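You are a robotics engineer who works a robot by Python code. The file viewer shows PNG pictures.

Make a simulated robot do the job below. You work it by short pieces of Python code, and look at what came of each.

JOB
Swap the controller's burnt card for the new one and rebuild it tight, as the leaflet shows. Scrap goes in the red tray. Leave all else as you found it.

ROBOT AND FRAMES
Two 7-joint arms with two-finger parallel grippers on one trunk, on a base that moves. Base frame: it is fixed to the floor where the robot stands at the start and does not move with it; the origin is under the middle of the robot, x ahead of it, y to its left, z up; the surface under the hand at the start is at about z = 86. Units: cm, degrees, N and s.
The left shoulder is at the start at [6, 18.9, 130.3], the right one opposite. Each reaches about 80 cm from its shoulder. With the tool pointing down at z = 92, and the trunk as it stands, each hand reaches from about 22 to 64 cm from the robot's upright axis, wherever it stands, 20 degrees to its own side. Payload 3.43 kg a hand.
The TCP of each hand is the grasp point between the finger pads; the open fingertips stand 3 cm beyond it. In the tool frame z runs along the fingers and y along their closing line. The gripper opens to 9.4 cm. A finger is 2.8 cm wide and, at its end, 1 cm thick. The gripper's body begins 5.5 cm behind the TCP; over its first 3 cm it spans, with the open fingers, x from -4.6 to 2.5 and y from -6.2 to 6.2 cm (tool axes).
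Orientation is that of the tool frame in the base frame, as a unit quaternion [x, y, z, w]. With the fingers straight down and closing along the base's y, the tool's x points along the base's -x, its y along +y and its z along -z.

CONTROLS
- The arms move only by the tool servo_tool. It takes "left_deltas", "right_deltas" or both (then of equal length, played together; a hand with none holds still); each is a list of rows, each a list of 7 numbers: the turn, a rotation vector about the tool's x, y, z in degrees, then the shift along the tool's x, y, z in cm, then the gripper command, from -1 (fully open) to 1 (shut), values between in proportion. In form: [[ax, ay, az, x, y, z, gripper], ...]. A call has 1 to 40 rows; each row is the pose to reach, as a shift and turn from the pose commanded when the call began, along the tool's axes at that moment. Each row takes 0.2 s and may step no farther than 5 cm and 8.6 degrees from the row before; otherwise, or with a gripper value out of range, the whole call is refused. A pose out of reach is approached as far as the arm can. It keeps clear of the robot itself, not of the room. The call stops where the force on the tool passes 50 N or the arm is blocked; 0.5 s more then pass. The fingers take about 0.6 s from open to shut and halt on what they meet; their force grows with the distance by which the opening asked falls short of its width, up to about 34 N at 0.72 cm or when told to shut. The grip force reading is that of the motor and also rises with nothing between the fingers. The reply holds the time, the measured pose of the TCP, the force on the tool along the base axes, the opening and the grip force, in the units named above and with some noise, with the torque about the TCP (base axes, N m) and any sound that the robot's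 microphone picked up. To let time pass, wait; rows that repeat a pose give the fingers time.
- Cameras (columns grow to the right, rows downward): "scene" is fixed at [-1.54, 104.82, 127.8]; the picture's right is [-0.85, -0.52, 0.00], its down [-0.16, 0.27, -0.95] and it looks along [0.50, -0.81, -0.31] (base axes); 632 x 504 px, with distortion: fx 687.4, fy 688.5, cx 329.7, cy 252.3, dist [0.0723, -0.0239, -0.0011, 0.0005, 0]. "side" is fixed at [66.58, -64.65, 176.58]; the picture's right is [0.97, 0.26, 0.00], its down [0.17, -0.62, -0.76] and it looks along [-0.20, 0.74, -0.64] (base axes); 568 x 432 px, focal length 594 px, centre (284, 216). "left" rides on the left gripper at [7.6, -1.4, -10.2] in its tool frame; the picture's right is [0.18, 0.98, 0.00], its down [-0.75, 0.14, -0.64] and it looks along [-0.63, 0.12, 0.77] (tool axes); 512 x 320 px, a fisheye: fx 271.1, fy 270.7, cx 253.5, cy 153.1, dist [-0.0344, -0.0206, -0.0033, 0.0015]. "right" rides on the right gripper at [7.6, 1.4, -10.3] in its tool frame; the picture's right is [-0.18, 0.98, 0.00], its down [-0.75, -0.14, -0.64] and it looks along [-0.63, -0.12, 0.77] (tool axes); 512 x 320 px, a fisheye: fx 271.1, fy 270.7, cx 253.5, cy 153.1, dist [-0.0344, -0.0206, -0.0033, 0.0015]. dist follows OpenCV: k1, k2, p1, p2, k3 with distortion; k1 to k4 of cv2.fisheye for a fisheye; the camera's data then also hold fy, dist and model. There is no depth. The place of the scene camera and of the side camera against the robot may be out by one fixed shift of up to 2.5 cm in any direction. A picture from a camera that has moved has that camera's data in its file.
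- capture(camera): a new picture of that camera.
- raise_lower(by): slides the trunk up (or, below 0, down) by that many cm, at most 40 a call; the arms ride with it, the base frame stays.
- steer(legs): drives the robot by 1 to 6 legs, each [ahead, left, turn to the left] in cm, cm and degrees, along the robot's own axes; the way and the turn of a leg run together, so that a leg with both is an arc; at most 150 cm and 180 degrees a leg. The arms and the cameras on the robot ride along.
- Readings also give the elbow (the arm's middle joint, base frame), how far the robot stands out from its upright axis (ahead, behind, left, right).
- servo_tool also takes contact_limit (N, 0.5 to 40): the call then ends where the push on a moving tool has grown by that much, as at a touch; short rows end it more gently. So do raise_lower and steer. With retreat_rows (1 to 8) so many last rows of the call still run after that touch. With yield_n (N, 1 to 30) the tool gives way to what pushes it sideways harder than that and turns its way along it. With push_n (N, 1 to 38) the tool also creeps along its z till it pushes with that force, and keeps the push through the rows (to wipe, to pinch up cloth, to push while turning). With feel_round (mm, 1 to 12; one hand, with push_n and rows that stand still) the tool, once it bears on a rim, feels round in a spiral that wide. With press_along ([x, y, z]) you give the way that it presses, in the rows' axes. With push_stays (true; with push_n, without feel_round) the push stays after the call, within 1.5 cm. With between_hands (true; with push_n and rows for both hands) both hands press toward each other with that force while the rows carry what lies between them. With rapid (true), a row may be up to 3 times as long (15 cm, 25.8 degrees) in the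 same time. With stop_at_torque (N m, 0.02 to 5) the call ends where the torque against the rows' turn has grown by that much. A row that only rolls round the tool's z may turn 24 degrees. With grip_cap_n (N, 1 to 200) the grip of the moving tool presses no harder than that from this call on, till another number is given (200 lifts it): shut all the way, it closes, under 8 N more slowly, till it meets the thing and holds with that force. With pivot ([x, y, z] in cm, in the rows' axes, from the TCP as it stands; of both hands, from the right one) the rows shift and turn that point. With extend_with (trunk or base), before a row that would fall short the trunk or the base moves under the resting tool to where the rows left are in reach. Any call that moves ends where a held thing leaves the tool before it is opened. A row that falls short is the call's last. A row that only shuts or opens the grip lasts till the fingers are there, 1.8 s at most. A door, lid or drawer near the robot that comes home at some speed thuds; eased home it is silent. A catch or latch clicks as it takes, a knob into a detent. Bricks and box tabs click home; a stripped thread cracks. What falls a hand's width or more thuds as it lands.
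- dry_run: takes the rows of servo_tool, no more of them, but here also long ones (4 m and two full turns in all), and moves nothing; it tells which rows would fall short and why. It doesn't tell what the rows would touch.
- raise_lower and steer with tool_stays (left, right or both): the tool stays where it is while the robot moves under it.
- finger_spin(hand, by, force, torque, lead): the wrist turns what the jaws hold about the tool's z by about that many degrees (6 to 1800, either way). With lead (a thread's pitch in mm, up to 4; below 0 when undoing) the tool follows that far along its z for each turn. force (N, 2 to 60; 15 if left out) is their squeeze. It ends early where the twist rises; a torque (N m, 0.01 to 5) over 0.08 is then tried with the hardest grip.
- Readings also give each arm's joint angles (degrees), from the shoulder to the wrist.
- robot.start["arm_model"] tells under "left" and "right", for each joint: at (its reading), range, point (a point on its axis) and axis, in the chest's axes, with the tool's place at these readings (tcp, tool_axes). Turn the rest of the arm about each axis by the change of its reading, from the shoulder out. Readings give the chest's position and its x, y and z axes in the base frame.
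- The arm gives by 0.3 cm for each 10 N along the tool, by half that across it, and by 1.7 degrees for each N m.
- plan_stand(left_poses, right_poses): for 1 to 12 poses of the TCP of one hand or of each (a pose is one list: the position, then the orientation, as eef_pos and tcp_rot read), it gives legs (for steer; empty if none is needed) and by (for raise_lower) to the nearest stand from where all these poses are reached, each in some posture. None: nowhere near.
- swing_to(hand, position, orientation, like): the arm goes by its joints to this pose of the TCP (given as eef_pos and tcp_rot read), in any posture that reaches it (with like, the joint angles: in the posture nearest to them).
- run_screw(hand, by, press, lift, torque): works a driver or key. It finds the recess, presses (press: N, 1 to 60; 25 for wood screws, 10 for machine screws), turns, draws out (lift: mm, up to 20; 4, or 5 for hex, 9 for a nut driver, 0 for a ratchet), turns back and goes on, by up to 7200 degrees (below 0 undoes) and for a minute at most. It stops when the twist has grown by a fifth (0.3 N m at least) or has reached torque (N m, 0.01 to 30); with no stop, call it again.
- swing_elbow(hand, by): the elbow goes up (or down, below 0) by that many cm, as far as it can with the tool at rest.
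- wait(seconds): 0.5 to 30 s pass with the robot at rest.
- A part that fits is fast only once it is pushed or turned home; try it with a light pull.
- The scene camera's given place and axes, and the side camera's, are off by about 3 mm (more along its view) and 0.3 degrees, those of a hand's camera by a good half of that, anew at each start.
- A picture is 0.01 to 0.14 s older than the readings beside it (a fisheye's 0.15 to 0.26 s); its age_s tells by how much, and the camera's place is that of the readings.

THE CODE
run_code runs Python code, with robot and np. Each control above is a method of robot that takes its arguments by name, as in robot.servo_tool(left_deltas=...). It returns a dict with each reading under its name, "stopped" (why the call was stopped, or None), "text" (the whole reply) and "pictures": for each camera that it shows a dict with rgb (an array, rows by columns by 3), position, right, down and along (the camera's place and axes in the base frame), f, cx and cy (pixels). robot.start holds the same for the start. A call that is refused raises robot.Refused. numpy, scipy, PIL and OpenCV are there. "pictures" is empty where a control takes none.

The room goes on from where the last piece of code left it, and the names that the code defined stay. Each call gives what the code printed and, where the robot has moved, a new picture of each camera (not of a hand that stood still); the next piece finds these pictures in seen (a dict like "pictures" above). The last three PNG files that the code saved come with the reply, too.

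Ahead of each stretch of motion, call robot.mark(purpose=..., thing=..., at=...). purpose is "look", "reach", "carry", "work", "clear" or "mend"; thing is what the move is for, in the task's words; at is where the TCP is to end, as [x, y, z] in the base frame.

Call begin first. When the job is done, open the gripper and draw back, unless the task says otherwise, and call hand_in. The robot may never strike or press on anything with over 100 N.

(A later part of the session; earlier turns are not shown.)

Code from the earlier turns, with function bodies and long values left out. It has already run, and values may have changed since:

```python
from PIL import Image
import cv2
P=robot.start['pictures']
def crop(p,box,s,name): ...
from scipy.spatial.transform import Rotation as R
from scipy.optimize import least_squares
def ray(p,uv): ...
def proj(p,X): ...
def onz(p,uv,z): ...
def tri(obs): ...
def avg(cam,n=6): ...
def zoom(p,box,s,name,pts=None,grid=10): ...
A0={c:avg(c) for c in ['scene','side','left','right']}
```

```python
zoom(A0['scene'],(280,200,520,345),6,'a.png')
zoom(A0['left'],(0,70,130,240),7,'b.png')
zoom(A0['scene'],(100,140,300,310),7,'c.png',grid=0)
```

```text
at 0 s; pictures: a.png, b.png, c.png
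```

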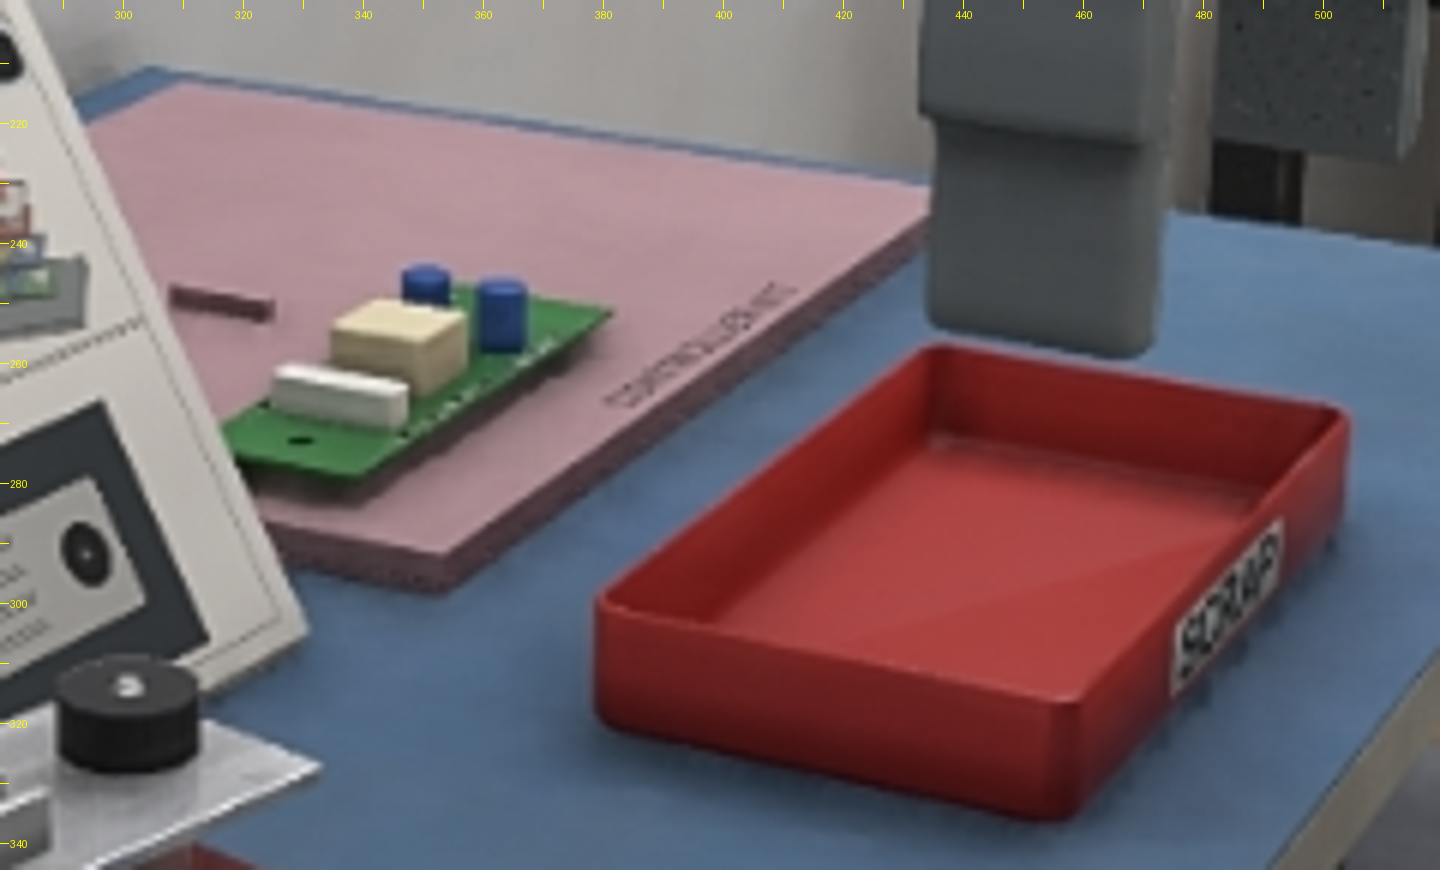

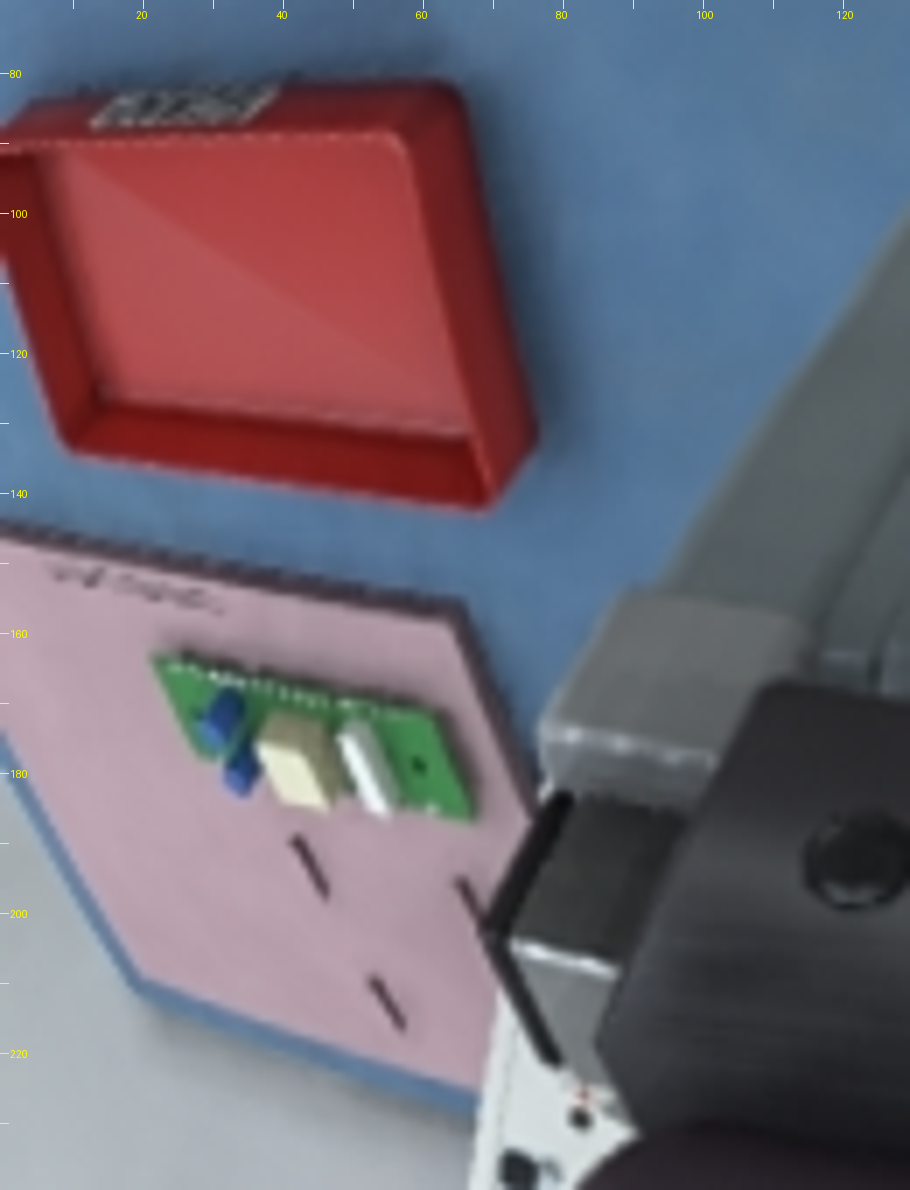

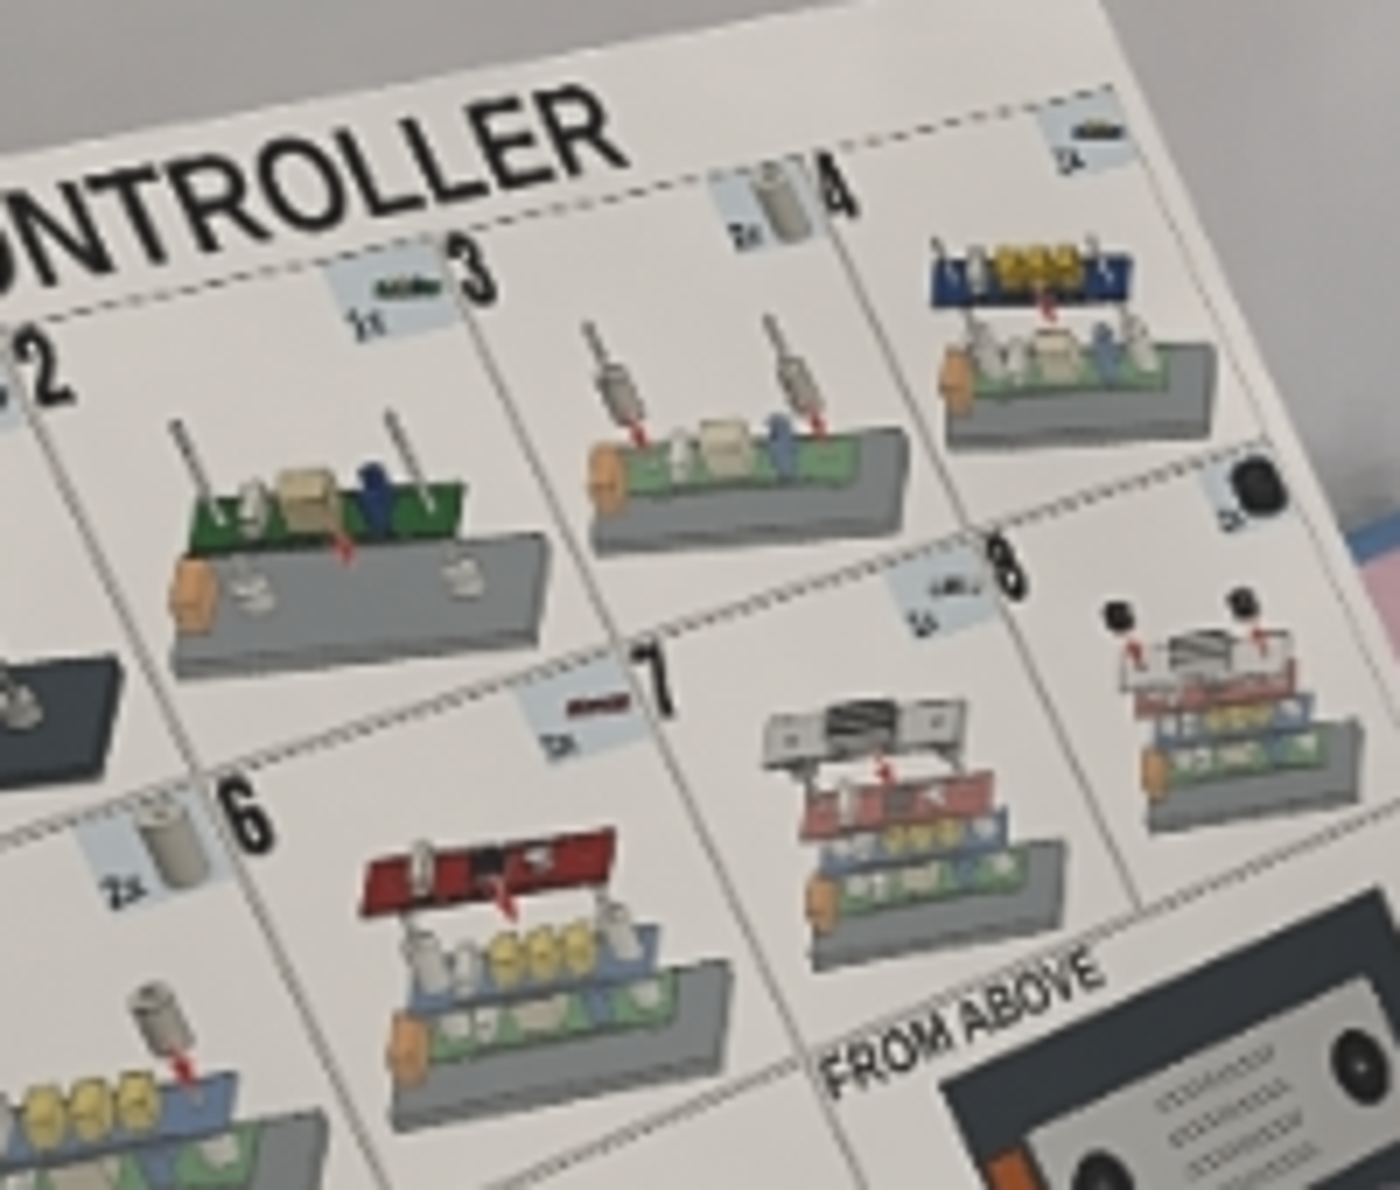

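```python
def Z(box,s): return lambda x,y:(box[0]+x/s-.5,box[1]+y/s-.5)
sc=Z((130,300),6); sd=Z((255,100),8); lf=Z((160,80),8); rt=Z((430,0),10)
sd2=Z((170,240),4); rt2=Z((160,80),4); sc2=Z((280,200),6); lf2=Z((0,70),7)
O={
'rodA':dict(scene=sc(429,325),side=sd(483,229)),
'rodB':dict(scene=sc(1030,82),side=sd(290,451),left=lf(230,793),right=rt(738,585)),
'pl++':dict(scene=sc(221,402),side=sd(594,257)),
'pl-+':dict(scene=sc(433,520),side=sd(428,210),left=lf(1065,868)),
'pl--':dict(scene=sc(1221,165),side=sd(168,499),left=lf(165,607),right=rt(655,375)),
'pl+-':dict(side=sd(347,558),right=rt(598,665)),
'rd++':dict(scene=sc(254,527),side=sd(582,328)),
'rd-+':dict(scene=sc(458,646),left=lf(1028,778)),
'rd--':dict(scene=sc(1205,290),side=sd(178,567),left=lf(205,533),right=rt(585,335)),
'rd+-':dict(side=sd(347,615),right=rt(530,605)),
'bl++':dict(scene=sc(265,688),side=sd(578,405)),
'bl-+':dict(scene=sc(472,811),left=lf(1010,680)),
'bl--':dict(scene=sc(1205,436),side=sd(182,645),left=lf(232,442),right=rt(485,280)),
'bl+-':dict(side=sd(345,702),right=rt(440,535)),
'gr-+':dict(scene=sc(480,976),left=lf(1005,585)),
'gr--':dict(scene=sc(1205,580),side=sd(184,725),left=lf(260,352),right=rt(392,228)),
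'gr+-':dict(side=sd(345,778),right=rt(348,470)),
'ba++':dict(scene=sc(52,937),side=sd(680,497)),
'ba-+':dict(scene=sc(440,1210),left=lf(1155,497)),
'ba--':dict(scene=sc(1407,645),side=sd(60,795),left=lf(186,175),right=rt(280,38)),
'ba+-':dict(side=sd(382,900),left=lf(88,555),right=rt(192,528)),
'n-+':dict(side=sd2(624,288),right=rt2(610,175),scene=sc2(358,474),left=lf2(438,708)),
'n++':dict(side=sd2(739,305),right=rt2(619,269),left=lf2(476,820)),
'n+-':dict(side=sd2(689,608),right=rt2(277,331)),
'n--':dict(side=sd2(561,585),right=rt2(245,243),scene=sc2(614,312),left=lf2(150,655)),
'nhA':dict(side=sd2(675,322),right=rt2(576,231),scene=sc2(301,440),left=lf2(419,765)),
'nhB':dict(side=sd2(630,561),right=rt2(294,284)),
'mat-+':dict(side=sd2(556,260),right=rt2(636,88),scene=sc2(445,553),left=lf2(452,618)),
}
def adj(p,x):
    q=dict(p); r=R.from_rotvec(np.radians(x[3:6]))
    q['position']=p['position']+x[:3]
    for k in('right','down','along'): q[k]=r.apply(p[k])
    return q
cams=['scene','side','left','right']; names=list(O)
X0=np.array([tri([(A0[c],np.array(uv)) for c,uv in O[n].items()])[0] for n in names])
def res(x):
    sh=x[:3]; C={}
    r=list(sh/1.5)
    for i,c in enumerate(cams):
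        y=x[3+6*i:9+6*i].copy()
        s=(.3,.3) if i<2 else (.17,.17)
        r+=list(y[:3]/s[0])+list(y[3:]/s[1])
        if i<2:y[:3]+=sh
        C[c]=adj(A0[c],y)
    X=x[27:].reshape(-1,3)
    for n,Xi in zip(names,X):
        for c,uv in O[n].items(): r+=list((proj(C[c],Xi)[0]-uv)/.5)
    res.C=C
    return np.array(r)
s=least_squares(res,np.r_[np.zeros(27),X0.ravel()],loss='soft_l1')
r=res(s.x);C0=res.C;print(s.x[:3],s.x[3:27].reshape(4,6),np.std(r[27:])*.5)
X=dict(zip(names,s.x[27:].reshape(-1,3)))
for n in names:print(n,X[n])
```

```text
[0.61 0.68 0.58] [[ 0.01 -0.    0.11  0.03 -0.02  0.19]
 [ 0.01  0.03 -0.08 -0.22 -0.02  0.19]
 [-0.06  0.02  0.04 -0.06 -0.07 -0.02]
 [ 0.05 -0.03 -0.05 -0.01  0.03 -0.2 ]] 0.23896258890312477
rodA [41.69 60.48 98.08]
rodB [38.86 47.24 98.08]
pl++ [44.87 62.08 96.56]
pl-+ [39.16 63.36 96.66]
pl-- [35.64 45.72 96.64]
pl+- [41.32 44.44 96.64]
rd++ [44.71 61.72 94.13]
rd-+ [39.23 62.88 94.19]
rd-- [35.84 45.99 94.16]
rd+- [41.27 44.72 94.31]
bl++ [44.68 61.78 91.14]
bl-+ [39.25 62.77 91.16]
bl-- [35.89 45.96 91.13]
bl+- [41.26 44.84 91.15]
gr-+ [39.14 62.89 88.21]
gr-- [35.87 45.97 88.05]
gr+- [41.23 44.97 88.02]
ba++ [47.8  64.04 86.55]
ba-+ [37.22 66.11 86.7 ]
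ba-- [32.62 43.83 86.57]
ba+- [43.3  41.68 86.5 ]
n-+ [55.15 11.92 87.75]
n++ [60.74 12.12 87.81]
n+- [61.59 -5.05 87.82]
n-- [56.01 -5.26 87.71]
nhA [58.03 10.24 87.85]
nhB [58.67 -3.47 87.95]
mat-+ [51.36 13.58 86.76]
at 0 s; pictures: none, as the robot has not moved
```

```python
def ortho(p,z,x0,x1,y0,y1,s,name=None,grid=5):
    # picture: up = +x, left = +y
    H=int((x1-x0)*s);W=int((y1-y0)*s)
    xs=x1-(np.arange(H)+.5)/s; ys=y1-(np.arange(W)+.5)/s
    G=np.stack(np.meshgrid(xs,ys,indexing='ij')+(np.full((H,W),z),) if isinstance(np.meshgrid(xs,ys),tuple) else np.meshgrid(xs,ys,indexing='ij')+[np.full((H,W),z)],-1)
    uv=proj(p,G.reshape(-1,3)).reshape(H,W,2).astype(np.float32)
    im=cv2.remap(p['rgb'],uv[...,0],uv[...,1],cv2.INTER_CUBIC)
    im=np.ascontiguousarray(im)
    if grid:
        for x in np.arange(np.ceil(x0/grid)*grid,x1,grid):
            for y in np.arange(np.ceil(y0/grid)*grid,y1,grid):
                c=(int((y1-y)*s),int((x1-x)*s)); cv2.circle(im,c,1,(255,255,0),-1)
            cv2.putText(im,'%g'%x,(2,int((x1-x)*s)+4),0,.4,(255,255,0))
        for y in np.arange(np.ceil(y0/grid)*grid,y1,grid): cv2.putText(im,'%g'%y,(int((y1-y)*s)-8,12),0,.4,(255,255,0))
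    if name: Image.fromarray(im).save(name)
    return im
ortho(C0['side'],85.8,20,95,-20,105,10,'a.png')
ortho(C0['scene'],85.8,20,95,-40,85,10,'b.png')
for nm,uv,z in [('rib1',sd2(870,390),87.55),('rib2',sd2(850,570),87.55),('rib3',sd2(1076,428),87.55),('rib4',sd2(1072,610),87.55)]:
    print(nm,onz(C0['side'],uv,z))
print('rib2 end',tri([(C0['side'],np.array(sd2(810,564))),(C0['right'],np.array(rt2(372,382))),(C0['scene'],np.array(sc2(274,300)))]))
print('tray',tri([(C0['side'],np.array(sd2(436,120))),(C0['scene'],np.array(sc2(596,597))),(C0['left'],np.array(lf2(490,511)))]))
for uv in [sd2(205,82),sd2(438,118),sd2(326,494),sd2(50,440)]: print(onz(C0['side'],uv,88.9))
print('leaflet top corners',tri([(C0['side'],np.array([441.,94])),(C0['scene'],np.array([4.,180]))]),tri([(C0['side'],np.array([411.,208])),(C0['scene'],np.array([254.,134]))]))
print('leaflet bottom',onz(C0['scene'],[115,426],85.9),onz(C0['scene'],[331,305],85.9))
```

```text
rib1 [[67.59  8.9  87.55]]
rib2 [[68.04 -1.15 87.55]]
rib3 [[77.08  9.18 87.55]]
rib4 [[77.57 -0.66 87.55]]
rib2 end (array([66.26, -1.19, 87.47]), [array([-0.2, -0.3]), array([-0.3, -0.1]), array([-0.4,  0. ])])
tray (array([43.67, 19.26, 89.11]), [array([ 0.4, -0.1]), array([ 0.3, -0. ]), array([-0.1, -0.2])])
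[[31.03 18.94 88.9 ]]
[[43.61 19.57 88.9 ]]
[[45.01 -4.22 88.9 ]]
[[32.04 -4.67 88.9 ]]
leaflet top corners (array([ 70.15,  59.75, 111.87]), [array([-0.3,  0.4]), array([-0.8, -0.8])]) (array([ 67.76,  17.72, 111.91]), [array([-0.4,  0.3]), array([-0.5, -0.3])])
leaflet bottom [[54.93 60.78 85.9 ]] [[52.69 18.53 85.9 ]]
at 0 s; pictures: a.png, b.png
```

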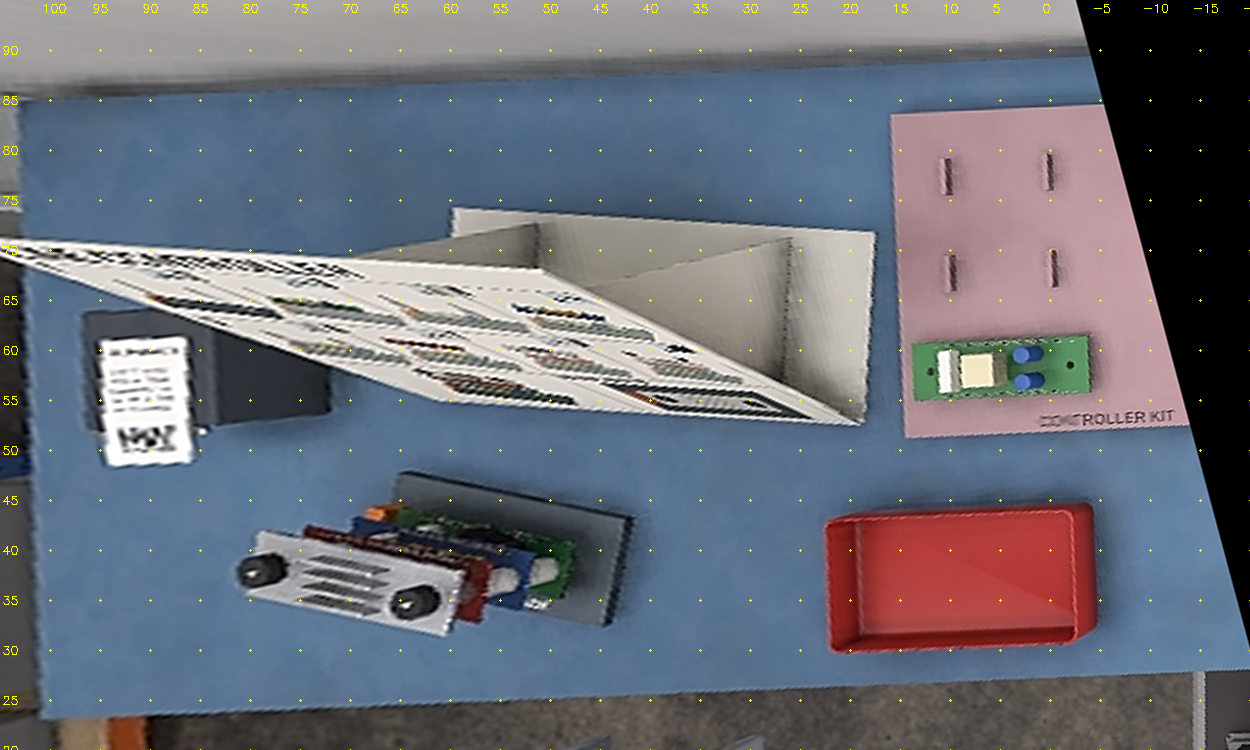

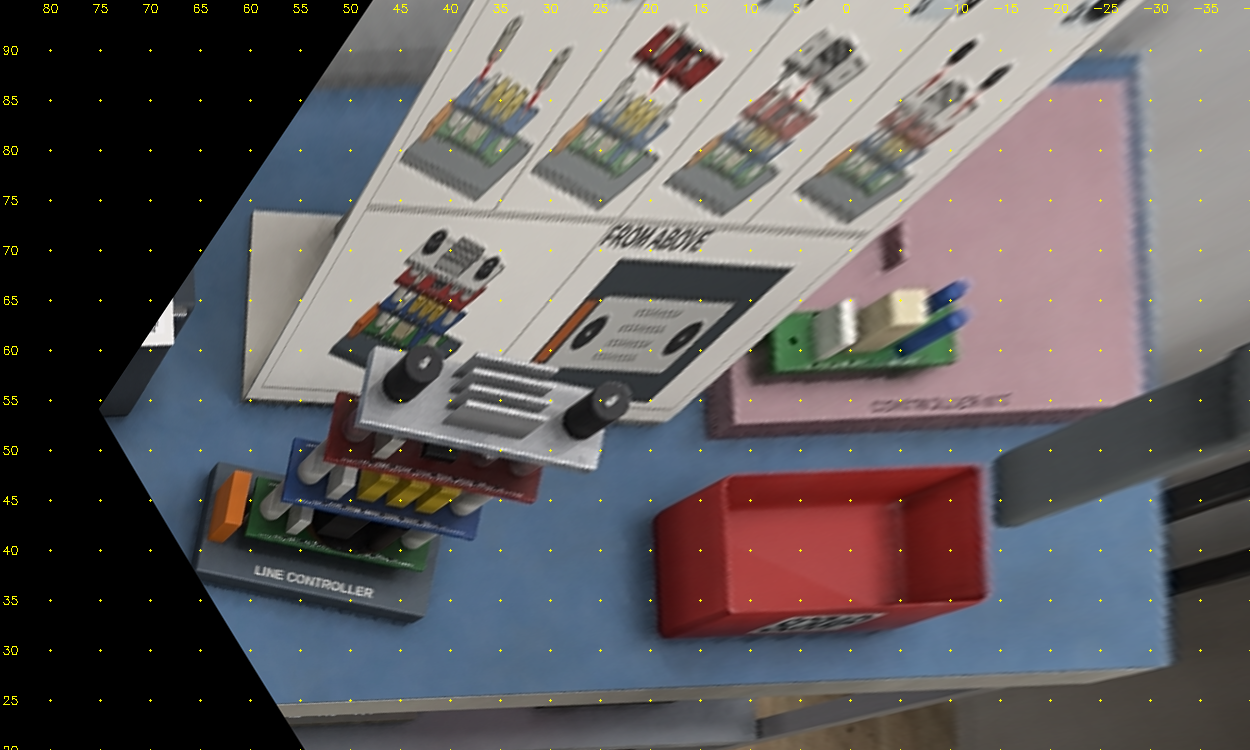

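```python
rs=[robot.capture(camera='left') for i in range(12)]
print(rs[0]['text'])
print(rs[0].keys())
print([r['pictures']['left']['position'] for r in rs[:4]])
zoom(A0['scene'],(400,0,632,270),5,'a.png',pts=proj(C0['scene'],[A0['left']['position'],[17.34,52.9,115.13],[17.34+1.4,52.9+4.7,112.13],[17.34-1.4,52.9+4.7,112.13],[17.34+1.4,52.9-4.7,112.13],[17.34-1.4,52.9-4.7,112.13],[17.34+4.6,52.9+6.2,120.63],[17.34-2.5,52.9+6.2,120.63]]))
zoom(A0['side'],(120,80,250,250),7,'b.png',pts=proj(C0['side'],[A0['right']['position'],[34.64,5.15,117.88]]))
def Rdown(yaw): return R.from_euler('z',yaw,degrees=True)*R.from_quat([0,1,0,0])
def pose(p,yaw): return list(map(float,p))+list(map(float,Rdown(yaw).as_quat()))
print(robot.plan_stand(left_poses=[pose([41.7,60.5,92.9],78),pose([41.7,60.5,104],78),pose([58.4,3.4,90],92.6),pose([37.7,7.5,90],92),pose([48,31,89],90),pose([31,31,89],90)]))
print(robot.plan_stand(left_poses=[pose([67.8,3.9,90],92.6)]))
```

```text
taken
dict_keys(['stopped', 'text', 'taken', 'pictures'])
[array([  9.6 ,  51.57, 125.48]), array([  9.6 ,  51.57, 125.48]), array([  9.6 ,  51.57, 125.48]), array([  9.6 ,  51.57, 125.48])]
{'stopped': None, 'text': 'legs: [[-7.5, 22.5, 0.0], [0.0, 0.0, -60.0]]\nby: -10.0', 'legs': [[-7.5, 22.5, 0.0], [0.0, 0.0, -60.0]], 'by': -10.0, 'pictures': {}}
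{'stopped': None, 'text': 'legs: [[60.0, -52.5, 0.0]]\nby: 0.0', 'legs': [[60.0, -52.5, 0.0]], 'by': 0.0, 'pictures': {}}
at 0 s; pictures: scene, side, a.png, b.png
```

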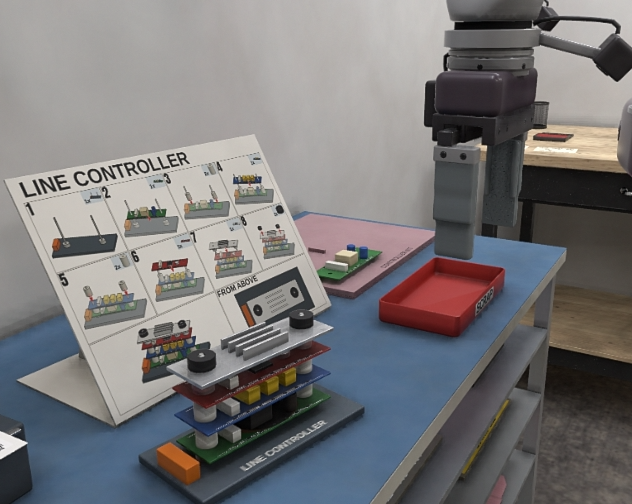

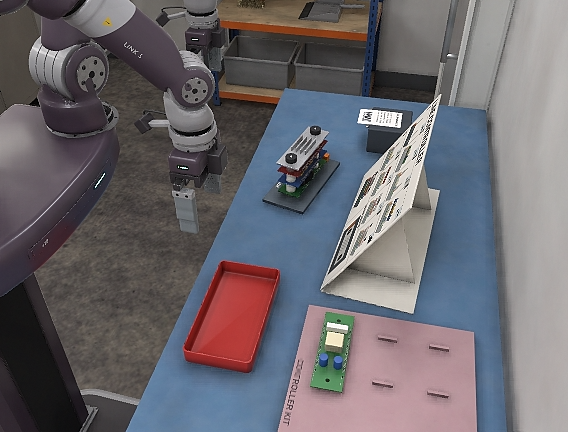

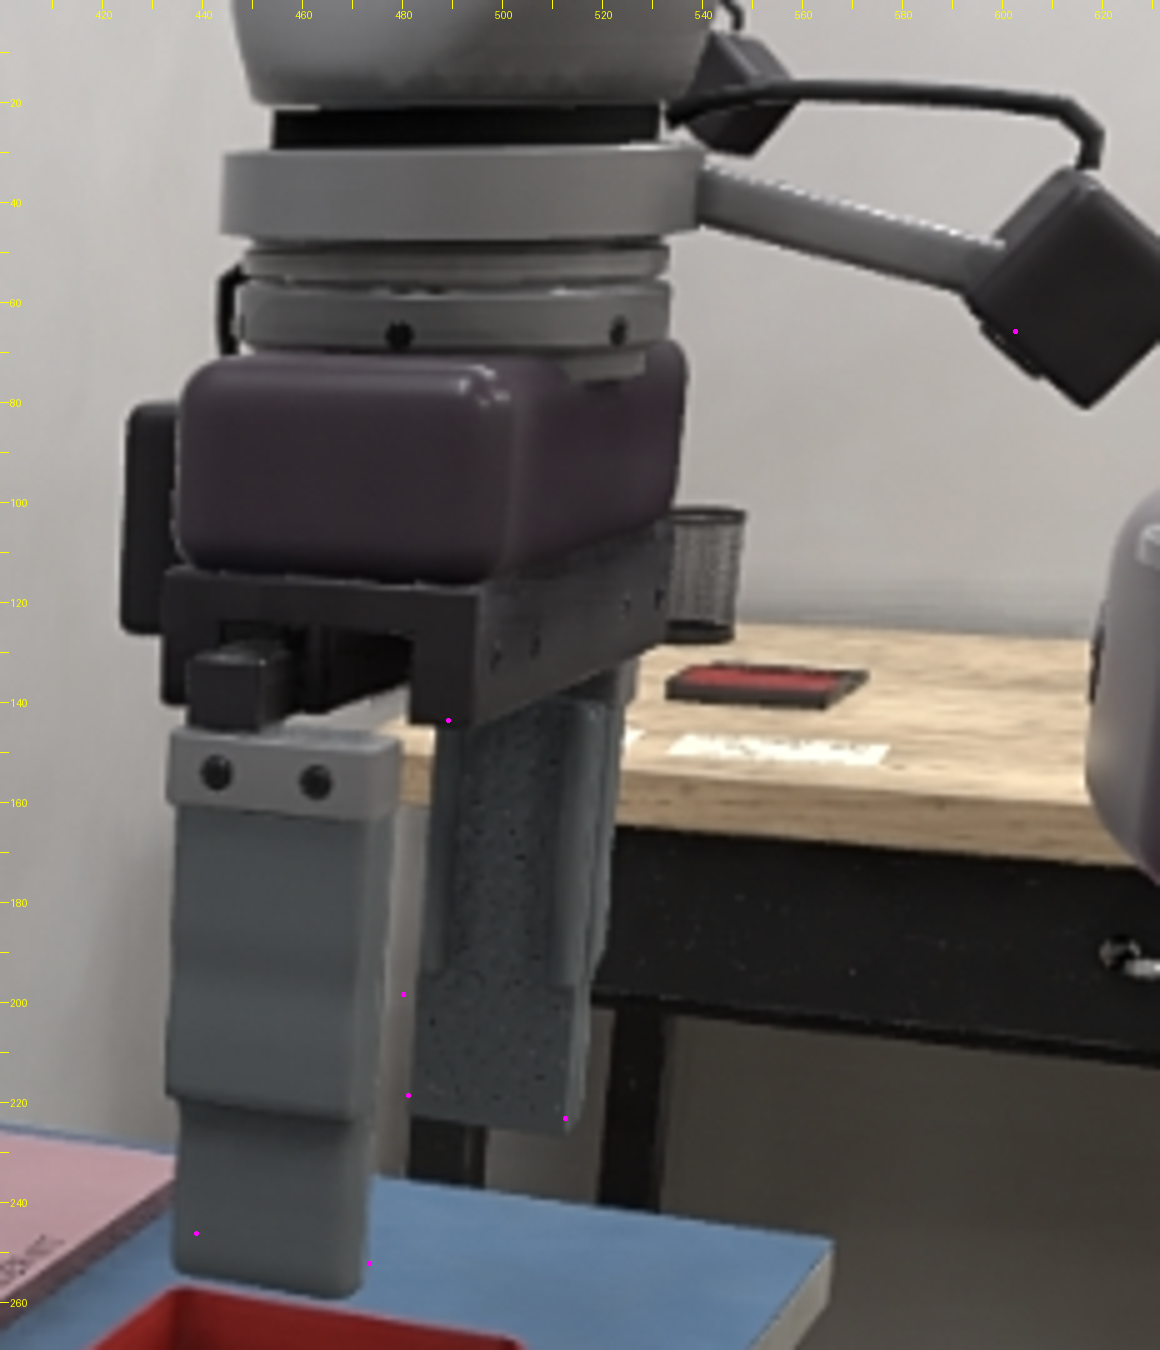

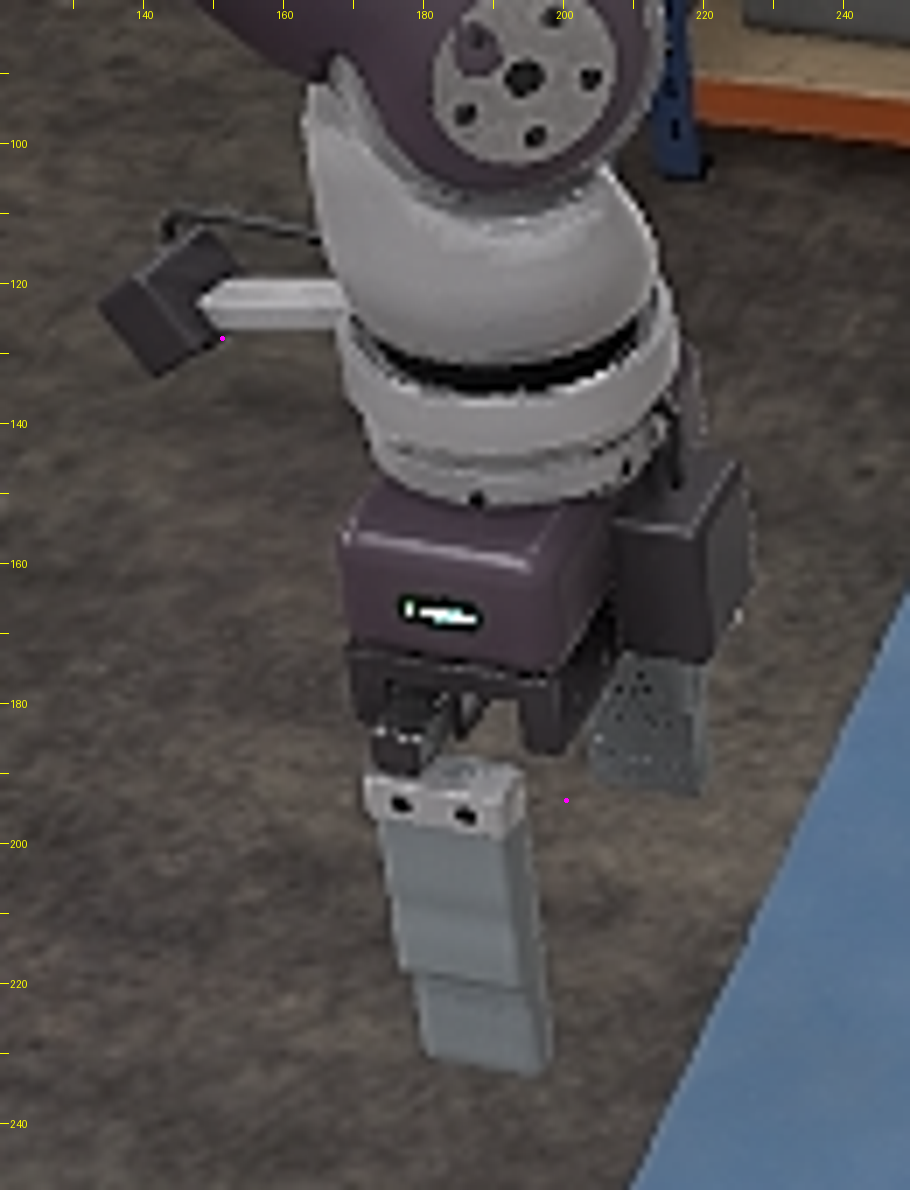

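```python
S=robot.start
CMD={h:(np.array(S[h+'_eef_pos'],float),Rdown(0)) for h in('left','right')}
GR={'left':-1.,'right':-1.}
def row(h,p,r,g):
    p0,r0=CMD[h]
    return list(map(float,np.degrees((r0.inv()*r).as_rotvec())))+list(map(float,r0.inv().apply(np.array(p)-p0)))+[float(g)]
for p,y in [([41.7,60.5,92.9],78),([41.7,60.5,104],78),([40.3,53.9,90.3],78),([58.4,3.4,90],92.6),([37.7,7.5,90],92),([48,31,89],90),([31,31,89],90),([29.5,50,89],90),([33,74,89],78)]:
    print(p,robot.dry_run(left_deltas=[row('left',[p[0],p[1],108],Rdown(y),-1),row('left',p,Rdown(y),-1)])['text'])
print(robot.dry_run(right_deltas=[row('right',[58.4,3.4,90],Rdown(92.6),-1)])['text'])
```

```text
[41.7, 60.5, 92.9] every row is in reach
[41.7, 60.5, 104] every row is in reach
[40.3, 53.9, 90.3] every row is in reach
[58.4, 3.4, 90] left hand would fall short: row 1, 2 (row 1: the arm would meet the other arm; short by 6.0 cm and 9.0 degrees; no clear posture reaches the last pose from here; it does with the base 7.1 cm ahead and -7.1 to the left; with extend_with the robot looks for a place from which the rows are in reach)
[37.7, 7.5, 90] left hand would fall short: row 1, 2 (row 1: the arm would meet the other arm; short by 8.7 cm and 15.0 degrees; no clear posture reaches the last pose from here; it does with the base -7.1 cm ahead and -7.1 to the left; it does with the tool turned by [-20.0, -22.0, 0.0] degrees about the base axes; with extend_with the robot looks for a place from which the rows are in reach)
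[48, 31, 89] every row is in reach
[31, 31, 89] every row is in reach
[29.5, 50, 89] every row is in reach
[33, 74, 89] left hand would fall short: row 1, 2 (row 1: joint 6 at its end (1 is at the shoulder); short by 8.1 cm and 23.0 degrees; no clear posture reaches the last pose from here; it does with the base 7.1 cm ahead and 7.1 to the left and the trunk moved by -15.0; with extend_with the robot looks for a place from which the rows are in reach)
right hand would fall short: row 1 (row 1: joint 6 at its end (1 is at the shoulder); short by 1.7 cm and 4.0 degrees; no clear posture reaches the last pose from here; it does with the base 10.0 cm ahead and 0.0 to the left; it does with the tool turned by [1.0, -30.0, 0.0] degrees about the base axes; with extend_with the robot looks for a place from which the rows are in reach)
at 0 s; pictures: scene, side
```

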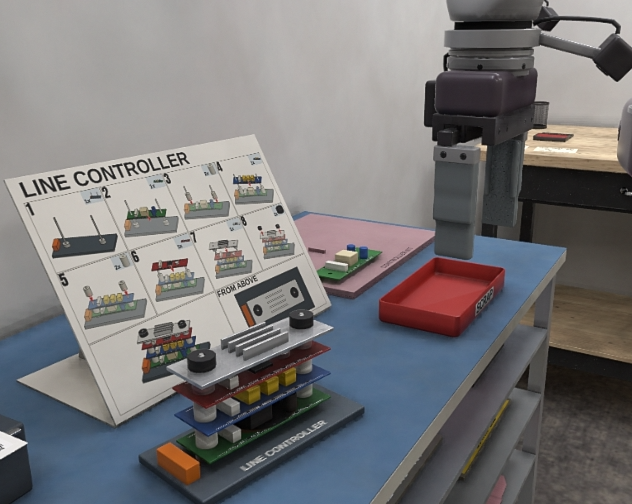

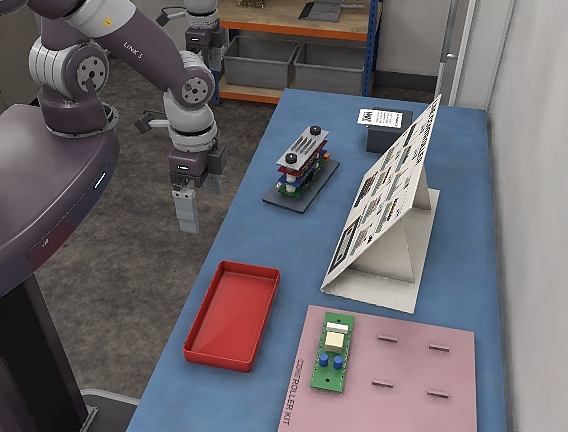

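```python
rp=row('right',[28,-30,118],Rdown(0),-1)
for p,y in [([58.4,3.4,90.3],92.6),([58.4,3.4,96],92.6),([58.4,3.4,102],92.6),([58.4,4.9,90.3],92.6),([37.7,7.5,90],92)]:
    print(p,robot.dry_run(left_deltas=[row('left',[35,35,108],Rdown(y),-1),row('left',[p[0]-5,p[1]+5,100],Rdown(y),-1),row('left',p,Rdown(y),-1)],right_deltas=[rp]*3)['text'])
am=S['arm_model']['left']; pts=np.array(am['point']); 
def fk(q,h='left'):
    am=S['arm_model'][h]; p=np.array(am['tcp']); Rm=np.array(am['tool_axes']).T
    for i in range(6,-1,-1):
        r=R.from_rotvec(np.radians(q[i]-am['at'][i])*np.array(am['axis'][i])); c=np.array(am['point'][i])
        p=c+r.apply(p-c); Rm=r.as_matrix()@Rm
    return p,Rm
best={}
for a in np.arange(-18,130,2.):
  for b in np.arange(-26,95,4.):
    for j6 in(55,):
        c=(16.25+22.42+105.68+35.62)-j6-a-b
        if 2<=c<=147:
            p,_=fk([0,a,b,c,0,j6,0]); k=int(round((p[2]+130.3)/4)*4)
            best[k]=max(best.get(k,0),p[0]-5.92)
print(sorted((k,round(v,1)) for k,v in best.items()))
print('base corner',onz(C0['side'],[138,401],12),onz(C0['side'],[138,401],25))
```

```text
[58.4, 3.4, 90.3] every row is in reach
[58.4, 3.4, 96] every row is in reach
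[58.4, 3.4, 102] every row is in reach
[58.4, 4.9, 90.3] every row is in reach
[37.7, 7.5, 90] every row is in reach
[(76, np.float64(49.8)), (80, np.float64(52.2)), (84, np.float64(54.1)), (88, np.float64(55.5)), (92, np.float64(56.1)), (96, np.float64(56.3)), (100, np.float64(56.3)), (104, np.float64(55.9)), (108, np.float64(54.9)), (112, np.float64(53.3)), (116, np.float64(51.2)), (120, np.float64(48.5)), (124, np.float64(44.5)), (128, np.float64(37.8))]
base corner [[-4.34 25.02 12.  ]] [[ 1.29 18.02 25.  ]]
at 0 s; pictures: scene, side
```

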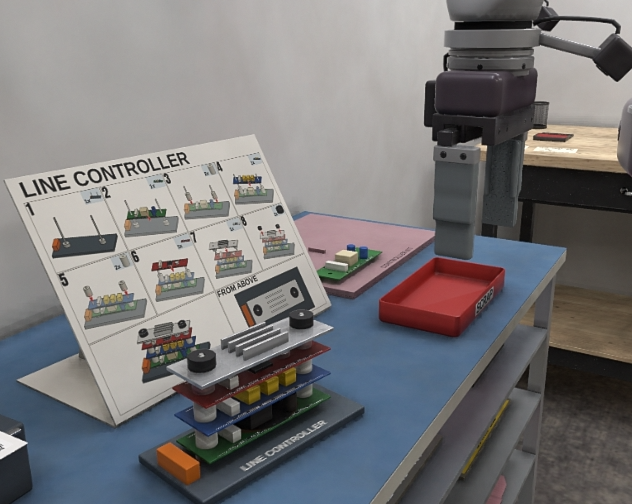

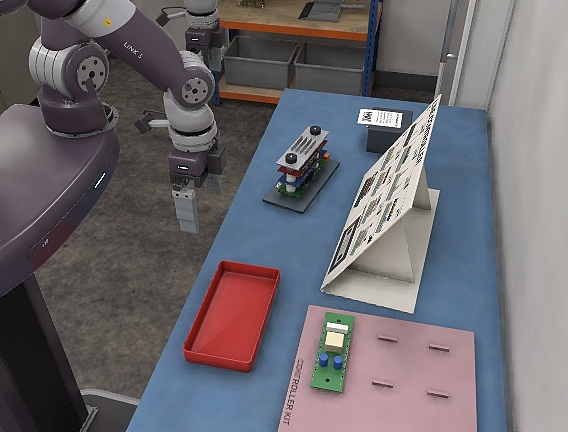

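```python
def g_of(w): return float(np.clip(1-2*w/9.4,-1,1))
LOG=[];LAST={}
def yaw_of(r):
    x=r.apply([-1,0,0]); return np.degrees(np.arctan2(x[1],x[0]))
def plan(h,wps,r1=None,g=None,v=3.6,w=7.5,blend=3.,n=None,hold=0,gspan=(0,1),rspan=(0,1)):
    p0,r0=CMD[h]; r1=r0 if r1 is None else r1
    P=[p0]+[np.array(x,float) for x in wps]
    D=[P[0]]
    for i in range(1,len(P)-1):
        a,b,c=P[i-1],P[i],P[i+1]; la=np.linalg.norm(b-a);lc=np.linalg.norm(c-b)
        if la<1e-6 or lc<1e-6: continue
        s=b+(a-b)/la*min(blend,la/2); e=b+(c-b)/lc*min(blend,lc/2)
        for t in np.linspace(0,1,9): D.append((1-t)**2*s+2*t*(1-t)*b+t*t*e)
    D.append(P[-1]); D=np.array(D)
    L=np.r_[0,np.cumsum(np.linalg.norm(np.diff(D,axis=0),axis=1))]
    rv=(r0.inv()*r1).as_rotvec(); ang=np.degrees(np.linalg.norm(rv))
    if n is None: n=int(np.ceil(max(1.5*L[-1]/v,1.5*ang/w/(rspan[1]-rspan[0]),2)))
    g0=GR[h]; g=g0 if g is None else g
    out=[]
    for k in range(1,n+1):
        t=k/n; s=3*t*t-2*t**3
        p=np.array([np.interp(s*L[-1],L,D[:,j]) for j in range(3)]) if L[-1]>1e-6 else P[-1]
        sr=np.clip((s-rspan[0])/(rspan[1]-rspan[0]),0,1); sg=np.clip((s-gspan[0])/(gspan[1]-gspan[0]),0,1)
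        out.append((p,r0*R.from_rotvec(rv*sr),g0+(g-g0)*sg))
    return out+[out[-1]]*hold
def show(r,h='left'):
    q=R.from_quat(r[h+'_tcp_rot']); zt=q.apply([0,0,1])
    print('t%.1f'%r['clock'],'pos',np.array(r[h+'_eef_pos']),'yaw %.1f'%yaw_of(q),'lean',np.degrees(zt[:2]),'F',r[h+'_ft_force'],'M',r[h+'_moment'],'w',r[h+'_grip_width'],'ff',r[h+'_finger_force'],'chest %.1f'%r['chest position'][2],'stop',r['stopped'])
    ex=[l for l in r['text'].split('\n') if not any(l.startswith(k) for k in('clock','left_','right_','trunk','robot x','stands','chest'))]
    if ex: print('   ',ex)
def sync(r,h='left'):
    CMD[h]=(np.array(r[h+'_eef_pos'],float),R.from_quat(r[h+'_tcp_rot']))
def play(left=None,right=None,**kw):
    a={}
    if left and right:
        n=max(len(left),len(right)); left=left+[left[-1]]*(n-len(left)); right=right+[right[-1]]*(n-len(right))
    for h,pl in(('left',left),('right',right)):
        if pl: a[h+'_deltas']=[row(h,*x) for x in pl]
    r=robot.servo_tool(**a,**kw)
    for h,pl in(('left',left),('right',right)):
        if pl:
            CMD[h]=(pl[-1][0],pl[-1][1]); GR[h]=pl[-1][2]
            if r['stopped'] or 'push_n' in kw or 'yield_n' in kw: sync(r,h)
            show(r,h)
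    LAST['r']=r; LOG.append(r)
    return r
def go(wps,yaw=None,width=None,kw={},**k):
    return play(left=plan('left',wps,None if yaw is None else Rdown(yaw),None if width is None else g_of(width),**k),**kw)
robot.mark(purpose='reach',thing='first thumb nut',at=[38.86,47.24,99.9])
r=go([[38.86,47.24,109]],78,4.6,hold=1)
print(r['left_joint angles'])
V1=avg('left'); zoom(V1,(130,0,400,200),5,'a.png',pts=proj(V1,[X[n] for n in names[:21]]))
```

```text
t4.7 pos [ 38.86  47.04 109.14] yaw 78.1 lean [0.09 0.07] F [0.0, 0.1, -0.4] M [0.0, -0.02, 0.02] w 4.61 ff 0.1 chest 130.2 stop None
    ["left joints allow a turn about the tool's z of: [210.0, -130.0]"]
[40.6, 34.5, 21.1, 87.9, 0.0, 36.2, 37.4]
at 5 s; pictures: scene, left, side, a.png
```

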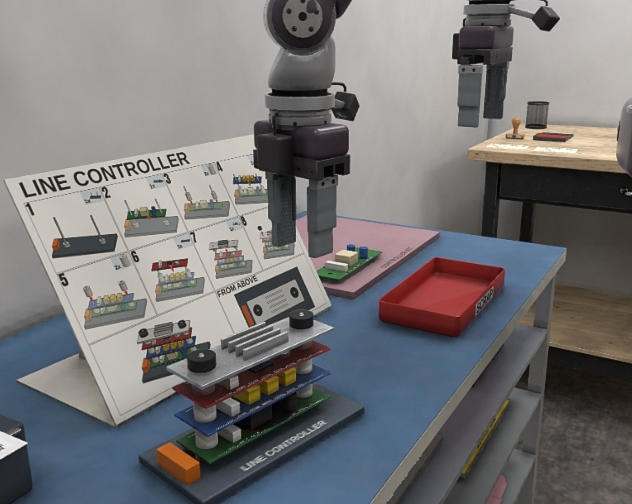

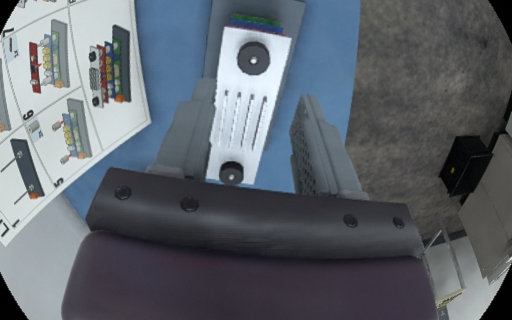

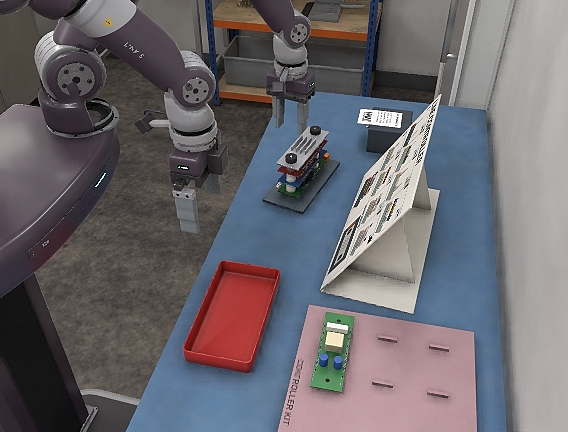

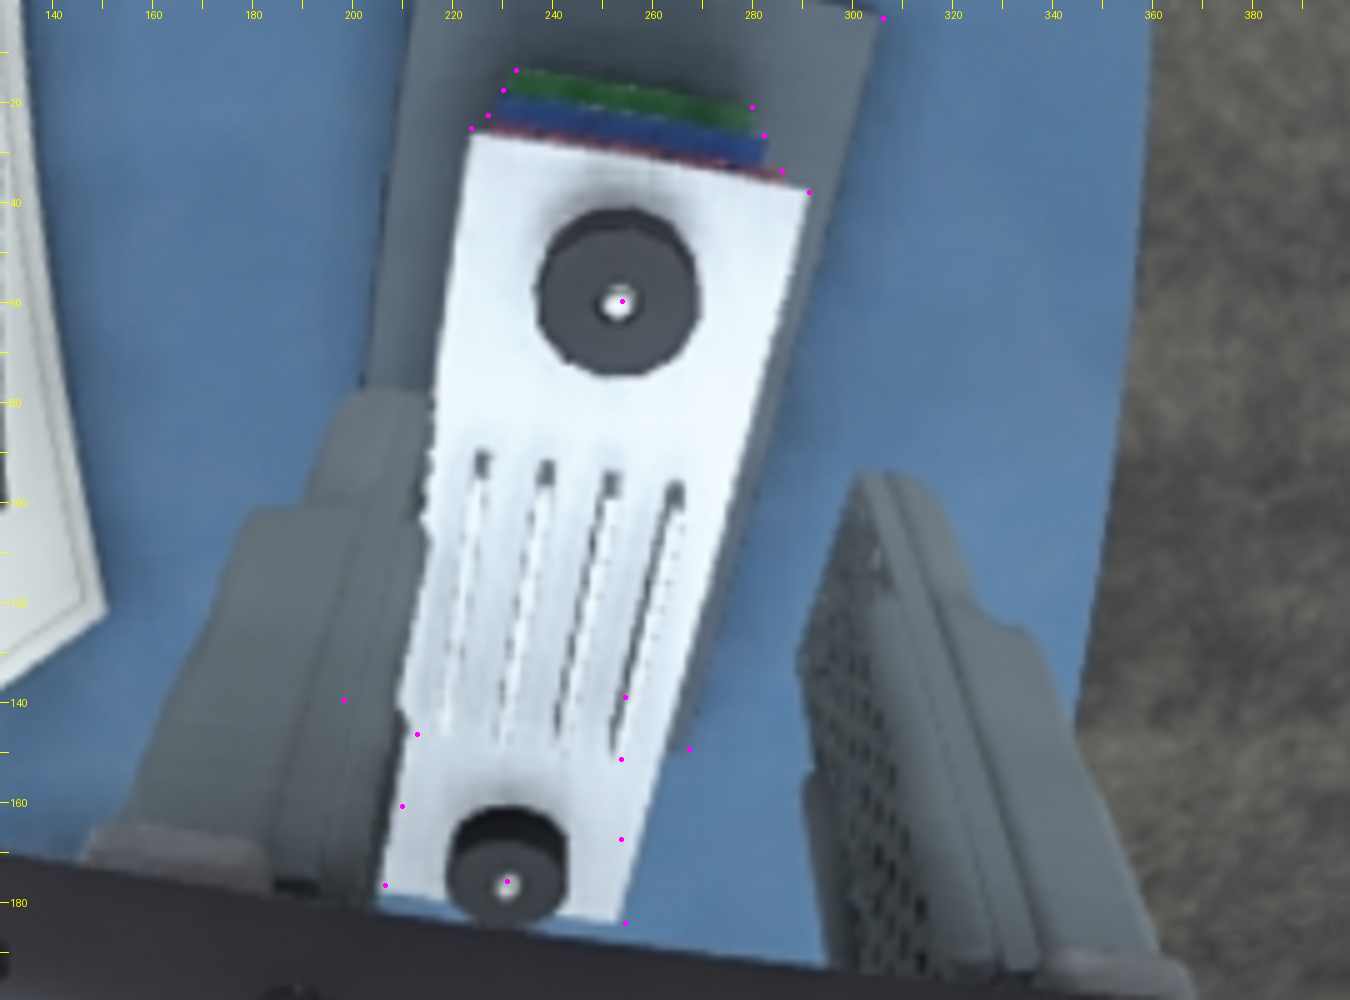

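```python
v1=Z((130,0),5)
print(onz(V1,[v1(618,303),v1(507,886)],98.05), onz(V1,[v1(618,299)],97.85))
print(onz(V1,[v1(471,133),v1(809,191),v1(618,922),v1(379,892)],96.62))
print(np.linalg.norm(np.diff(onz(V1,[v1(536,290),v1(701,305)],97.85),axis=0)))
tgt=np.array([38.88,47.24,99.98])
off=np.array(r['left_eef_pos'])-CMD['left'][0]
r=go([tgt-off*0.8],v=2.5,hold=2)
V2=avg('left');S2=avg('scene')
zoom(V2,(180,20,350,170),7,'a.png',pts=proj(V2,[X['rodB']]))
S2.update({k:C0['scene'][k] for k in('position','right','down','along')})
zoom(S2,(250,270,350,360),10,'b.png')
```

```text
[[38.94 47.27 98.05]
 [41.73 60.64 98.05]] [[38.94 47.27 97.85]]
[[41.34 44.52 96.62]
 [35.65 45.69 96.62]
 [39.33 63.36 96.62]
 [45.06 62.25 96.62]]
2.7494073556093417
t6.6 pos [ 38.72  47.33 100.06] yaw 78.0 lean [ 0.07 -0.09] F [0.1, -1.0, 0.6] M [-0.02, -0.01, -0.06] w 4.61 ff 0.2 chest 130.2 stop None
    ["left joints allow a turn about the tool's z of: [210.0, -130.0]"]
at 7 s; pictures: scene, left, side, a.png, b.png
```

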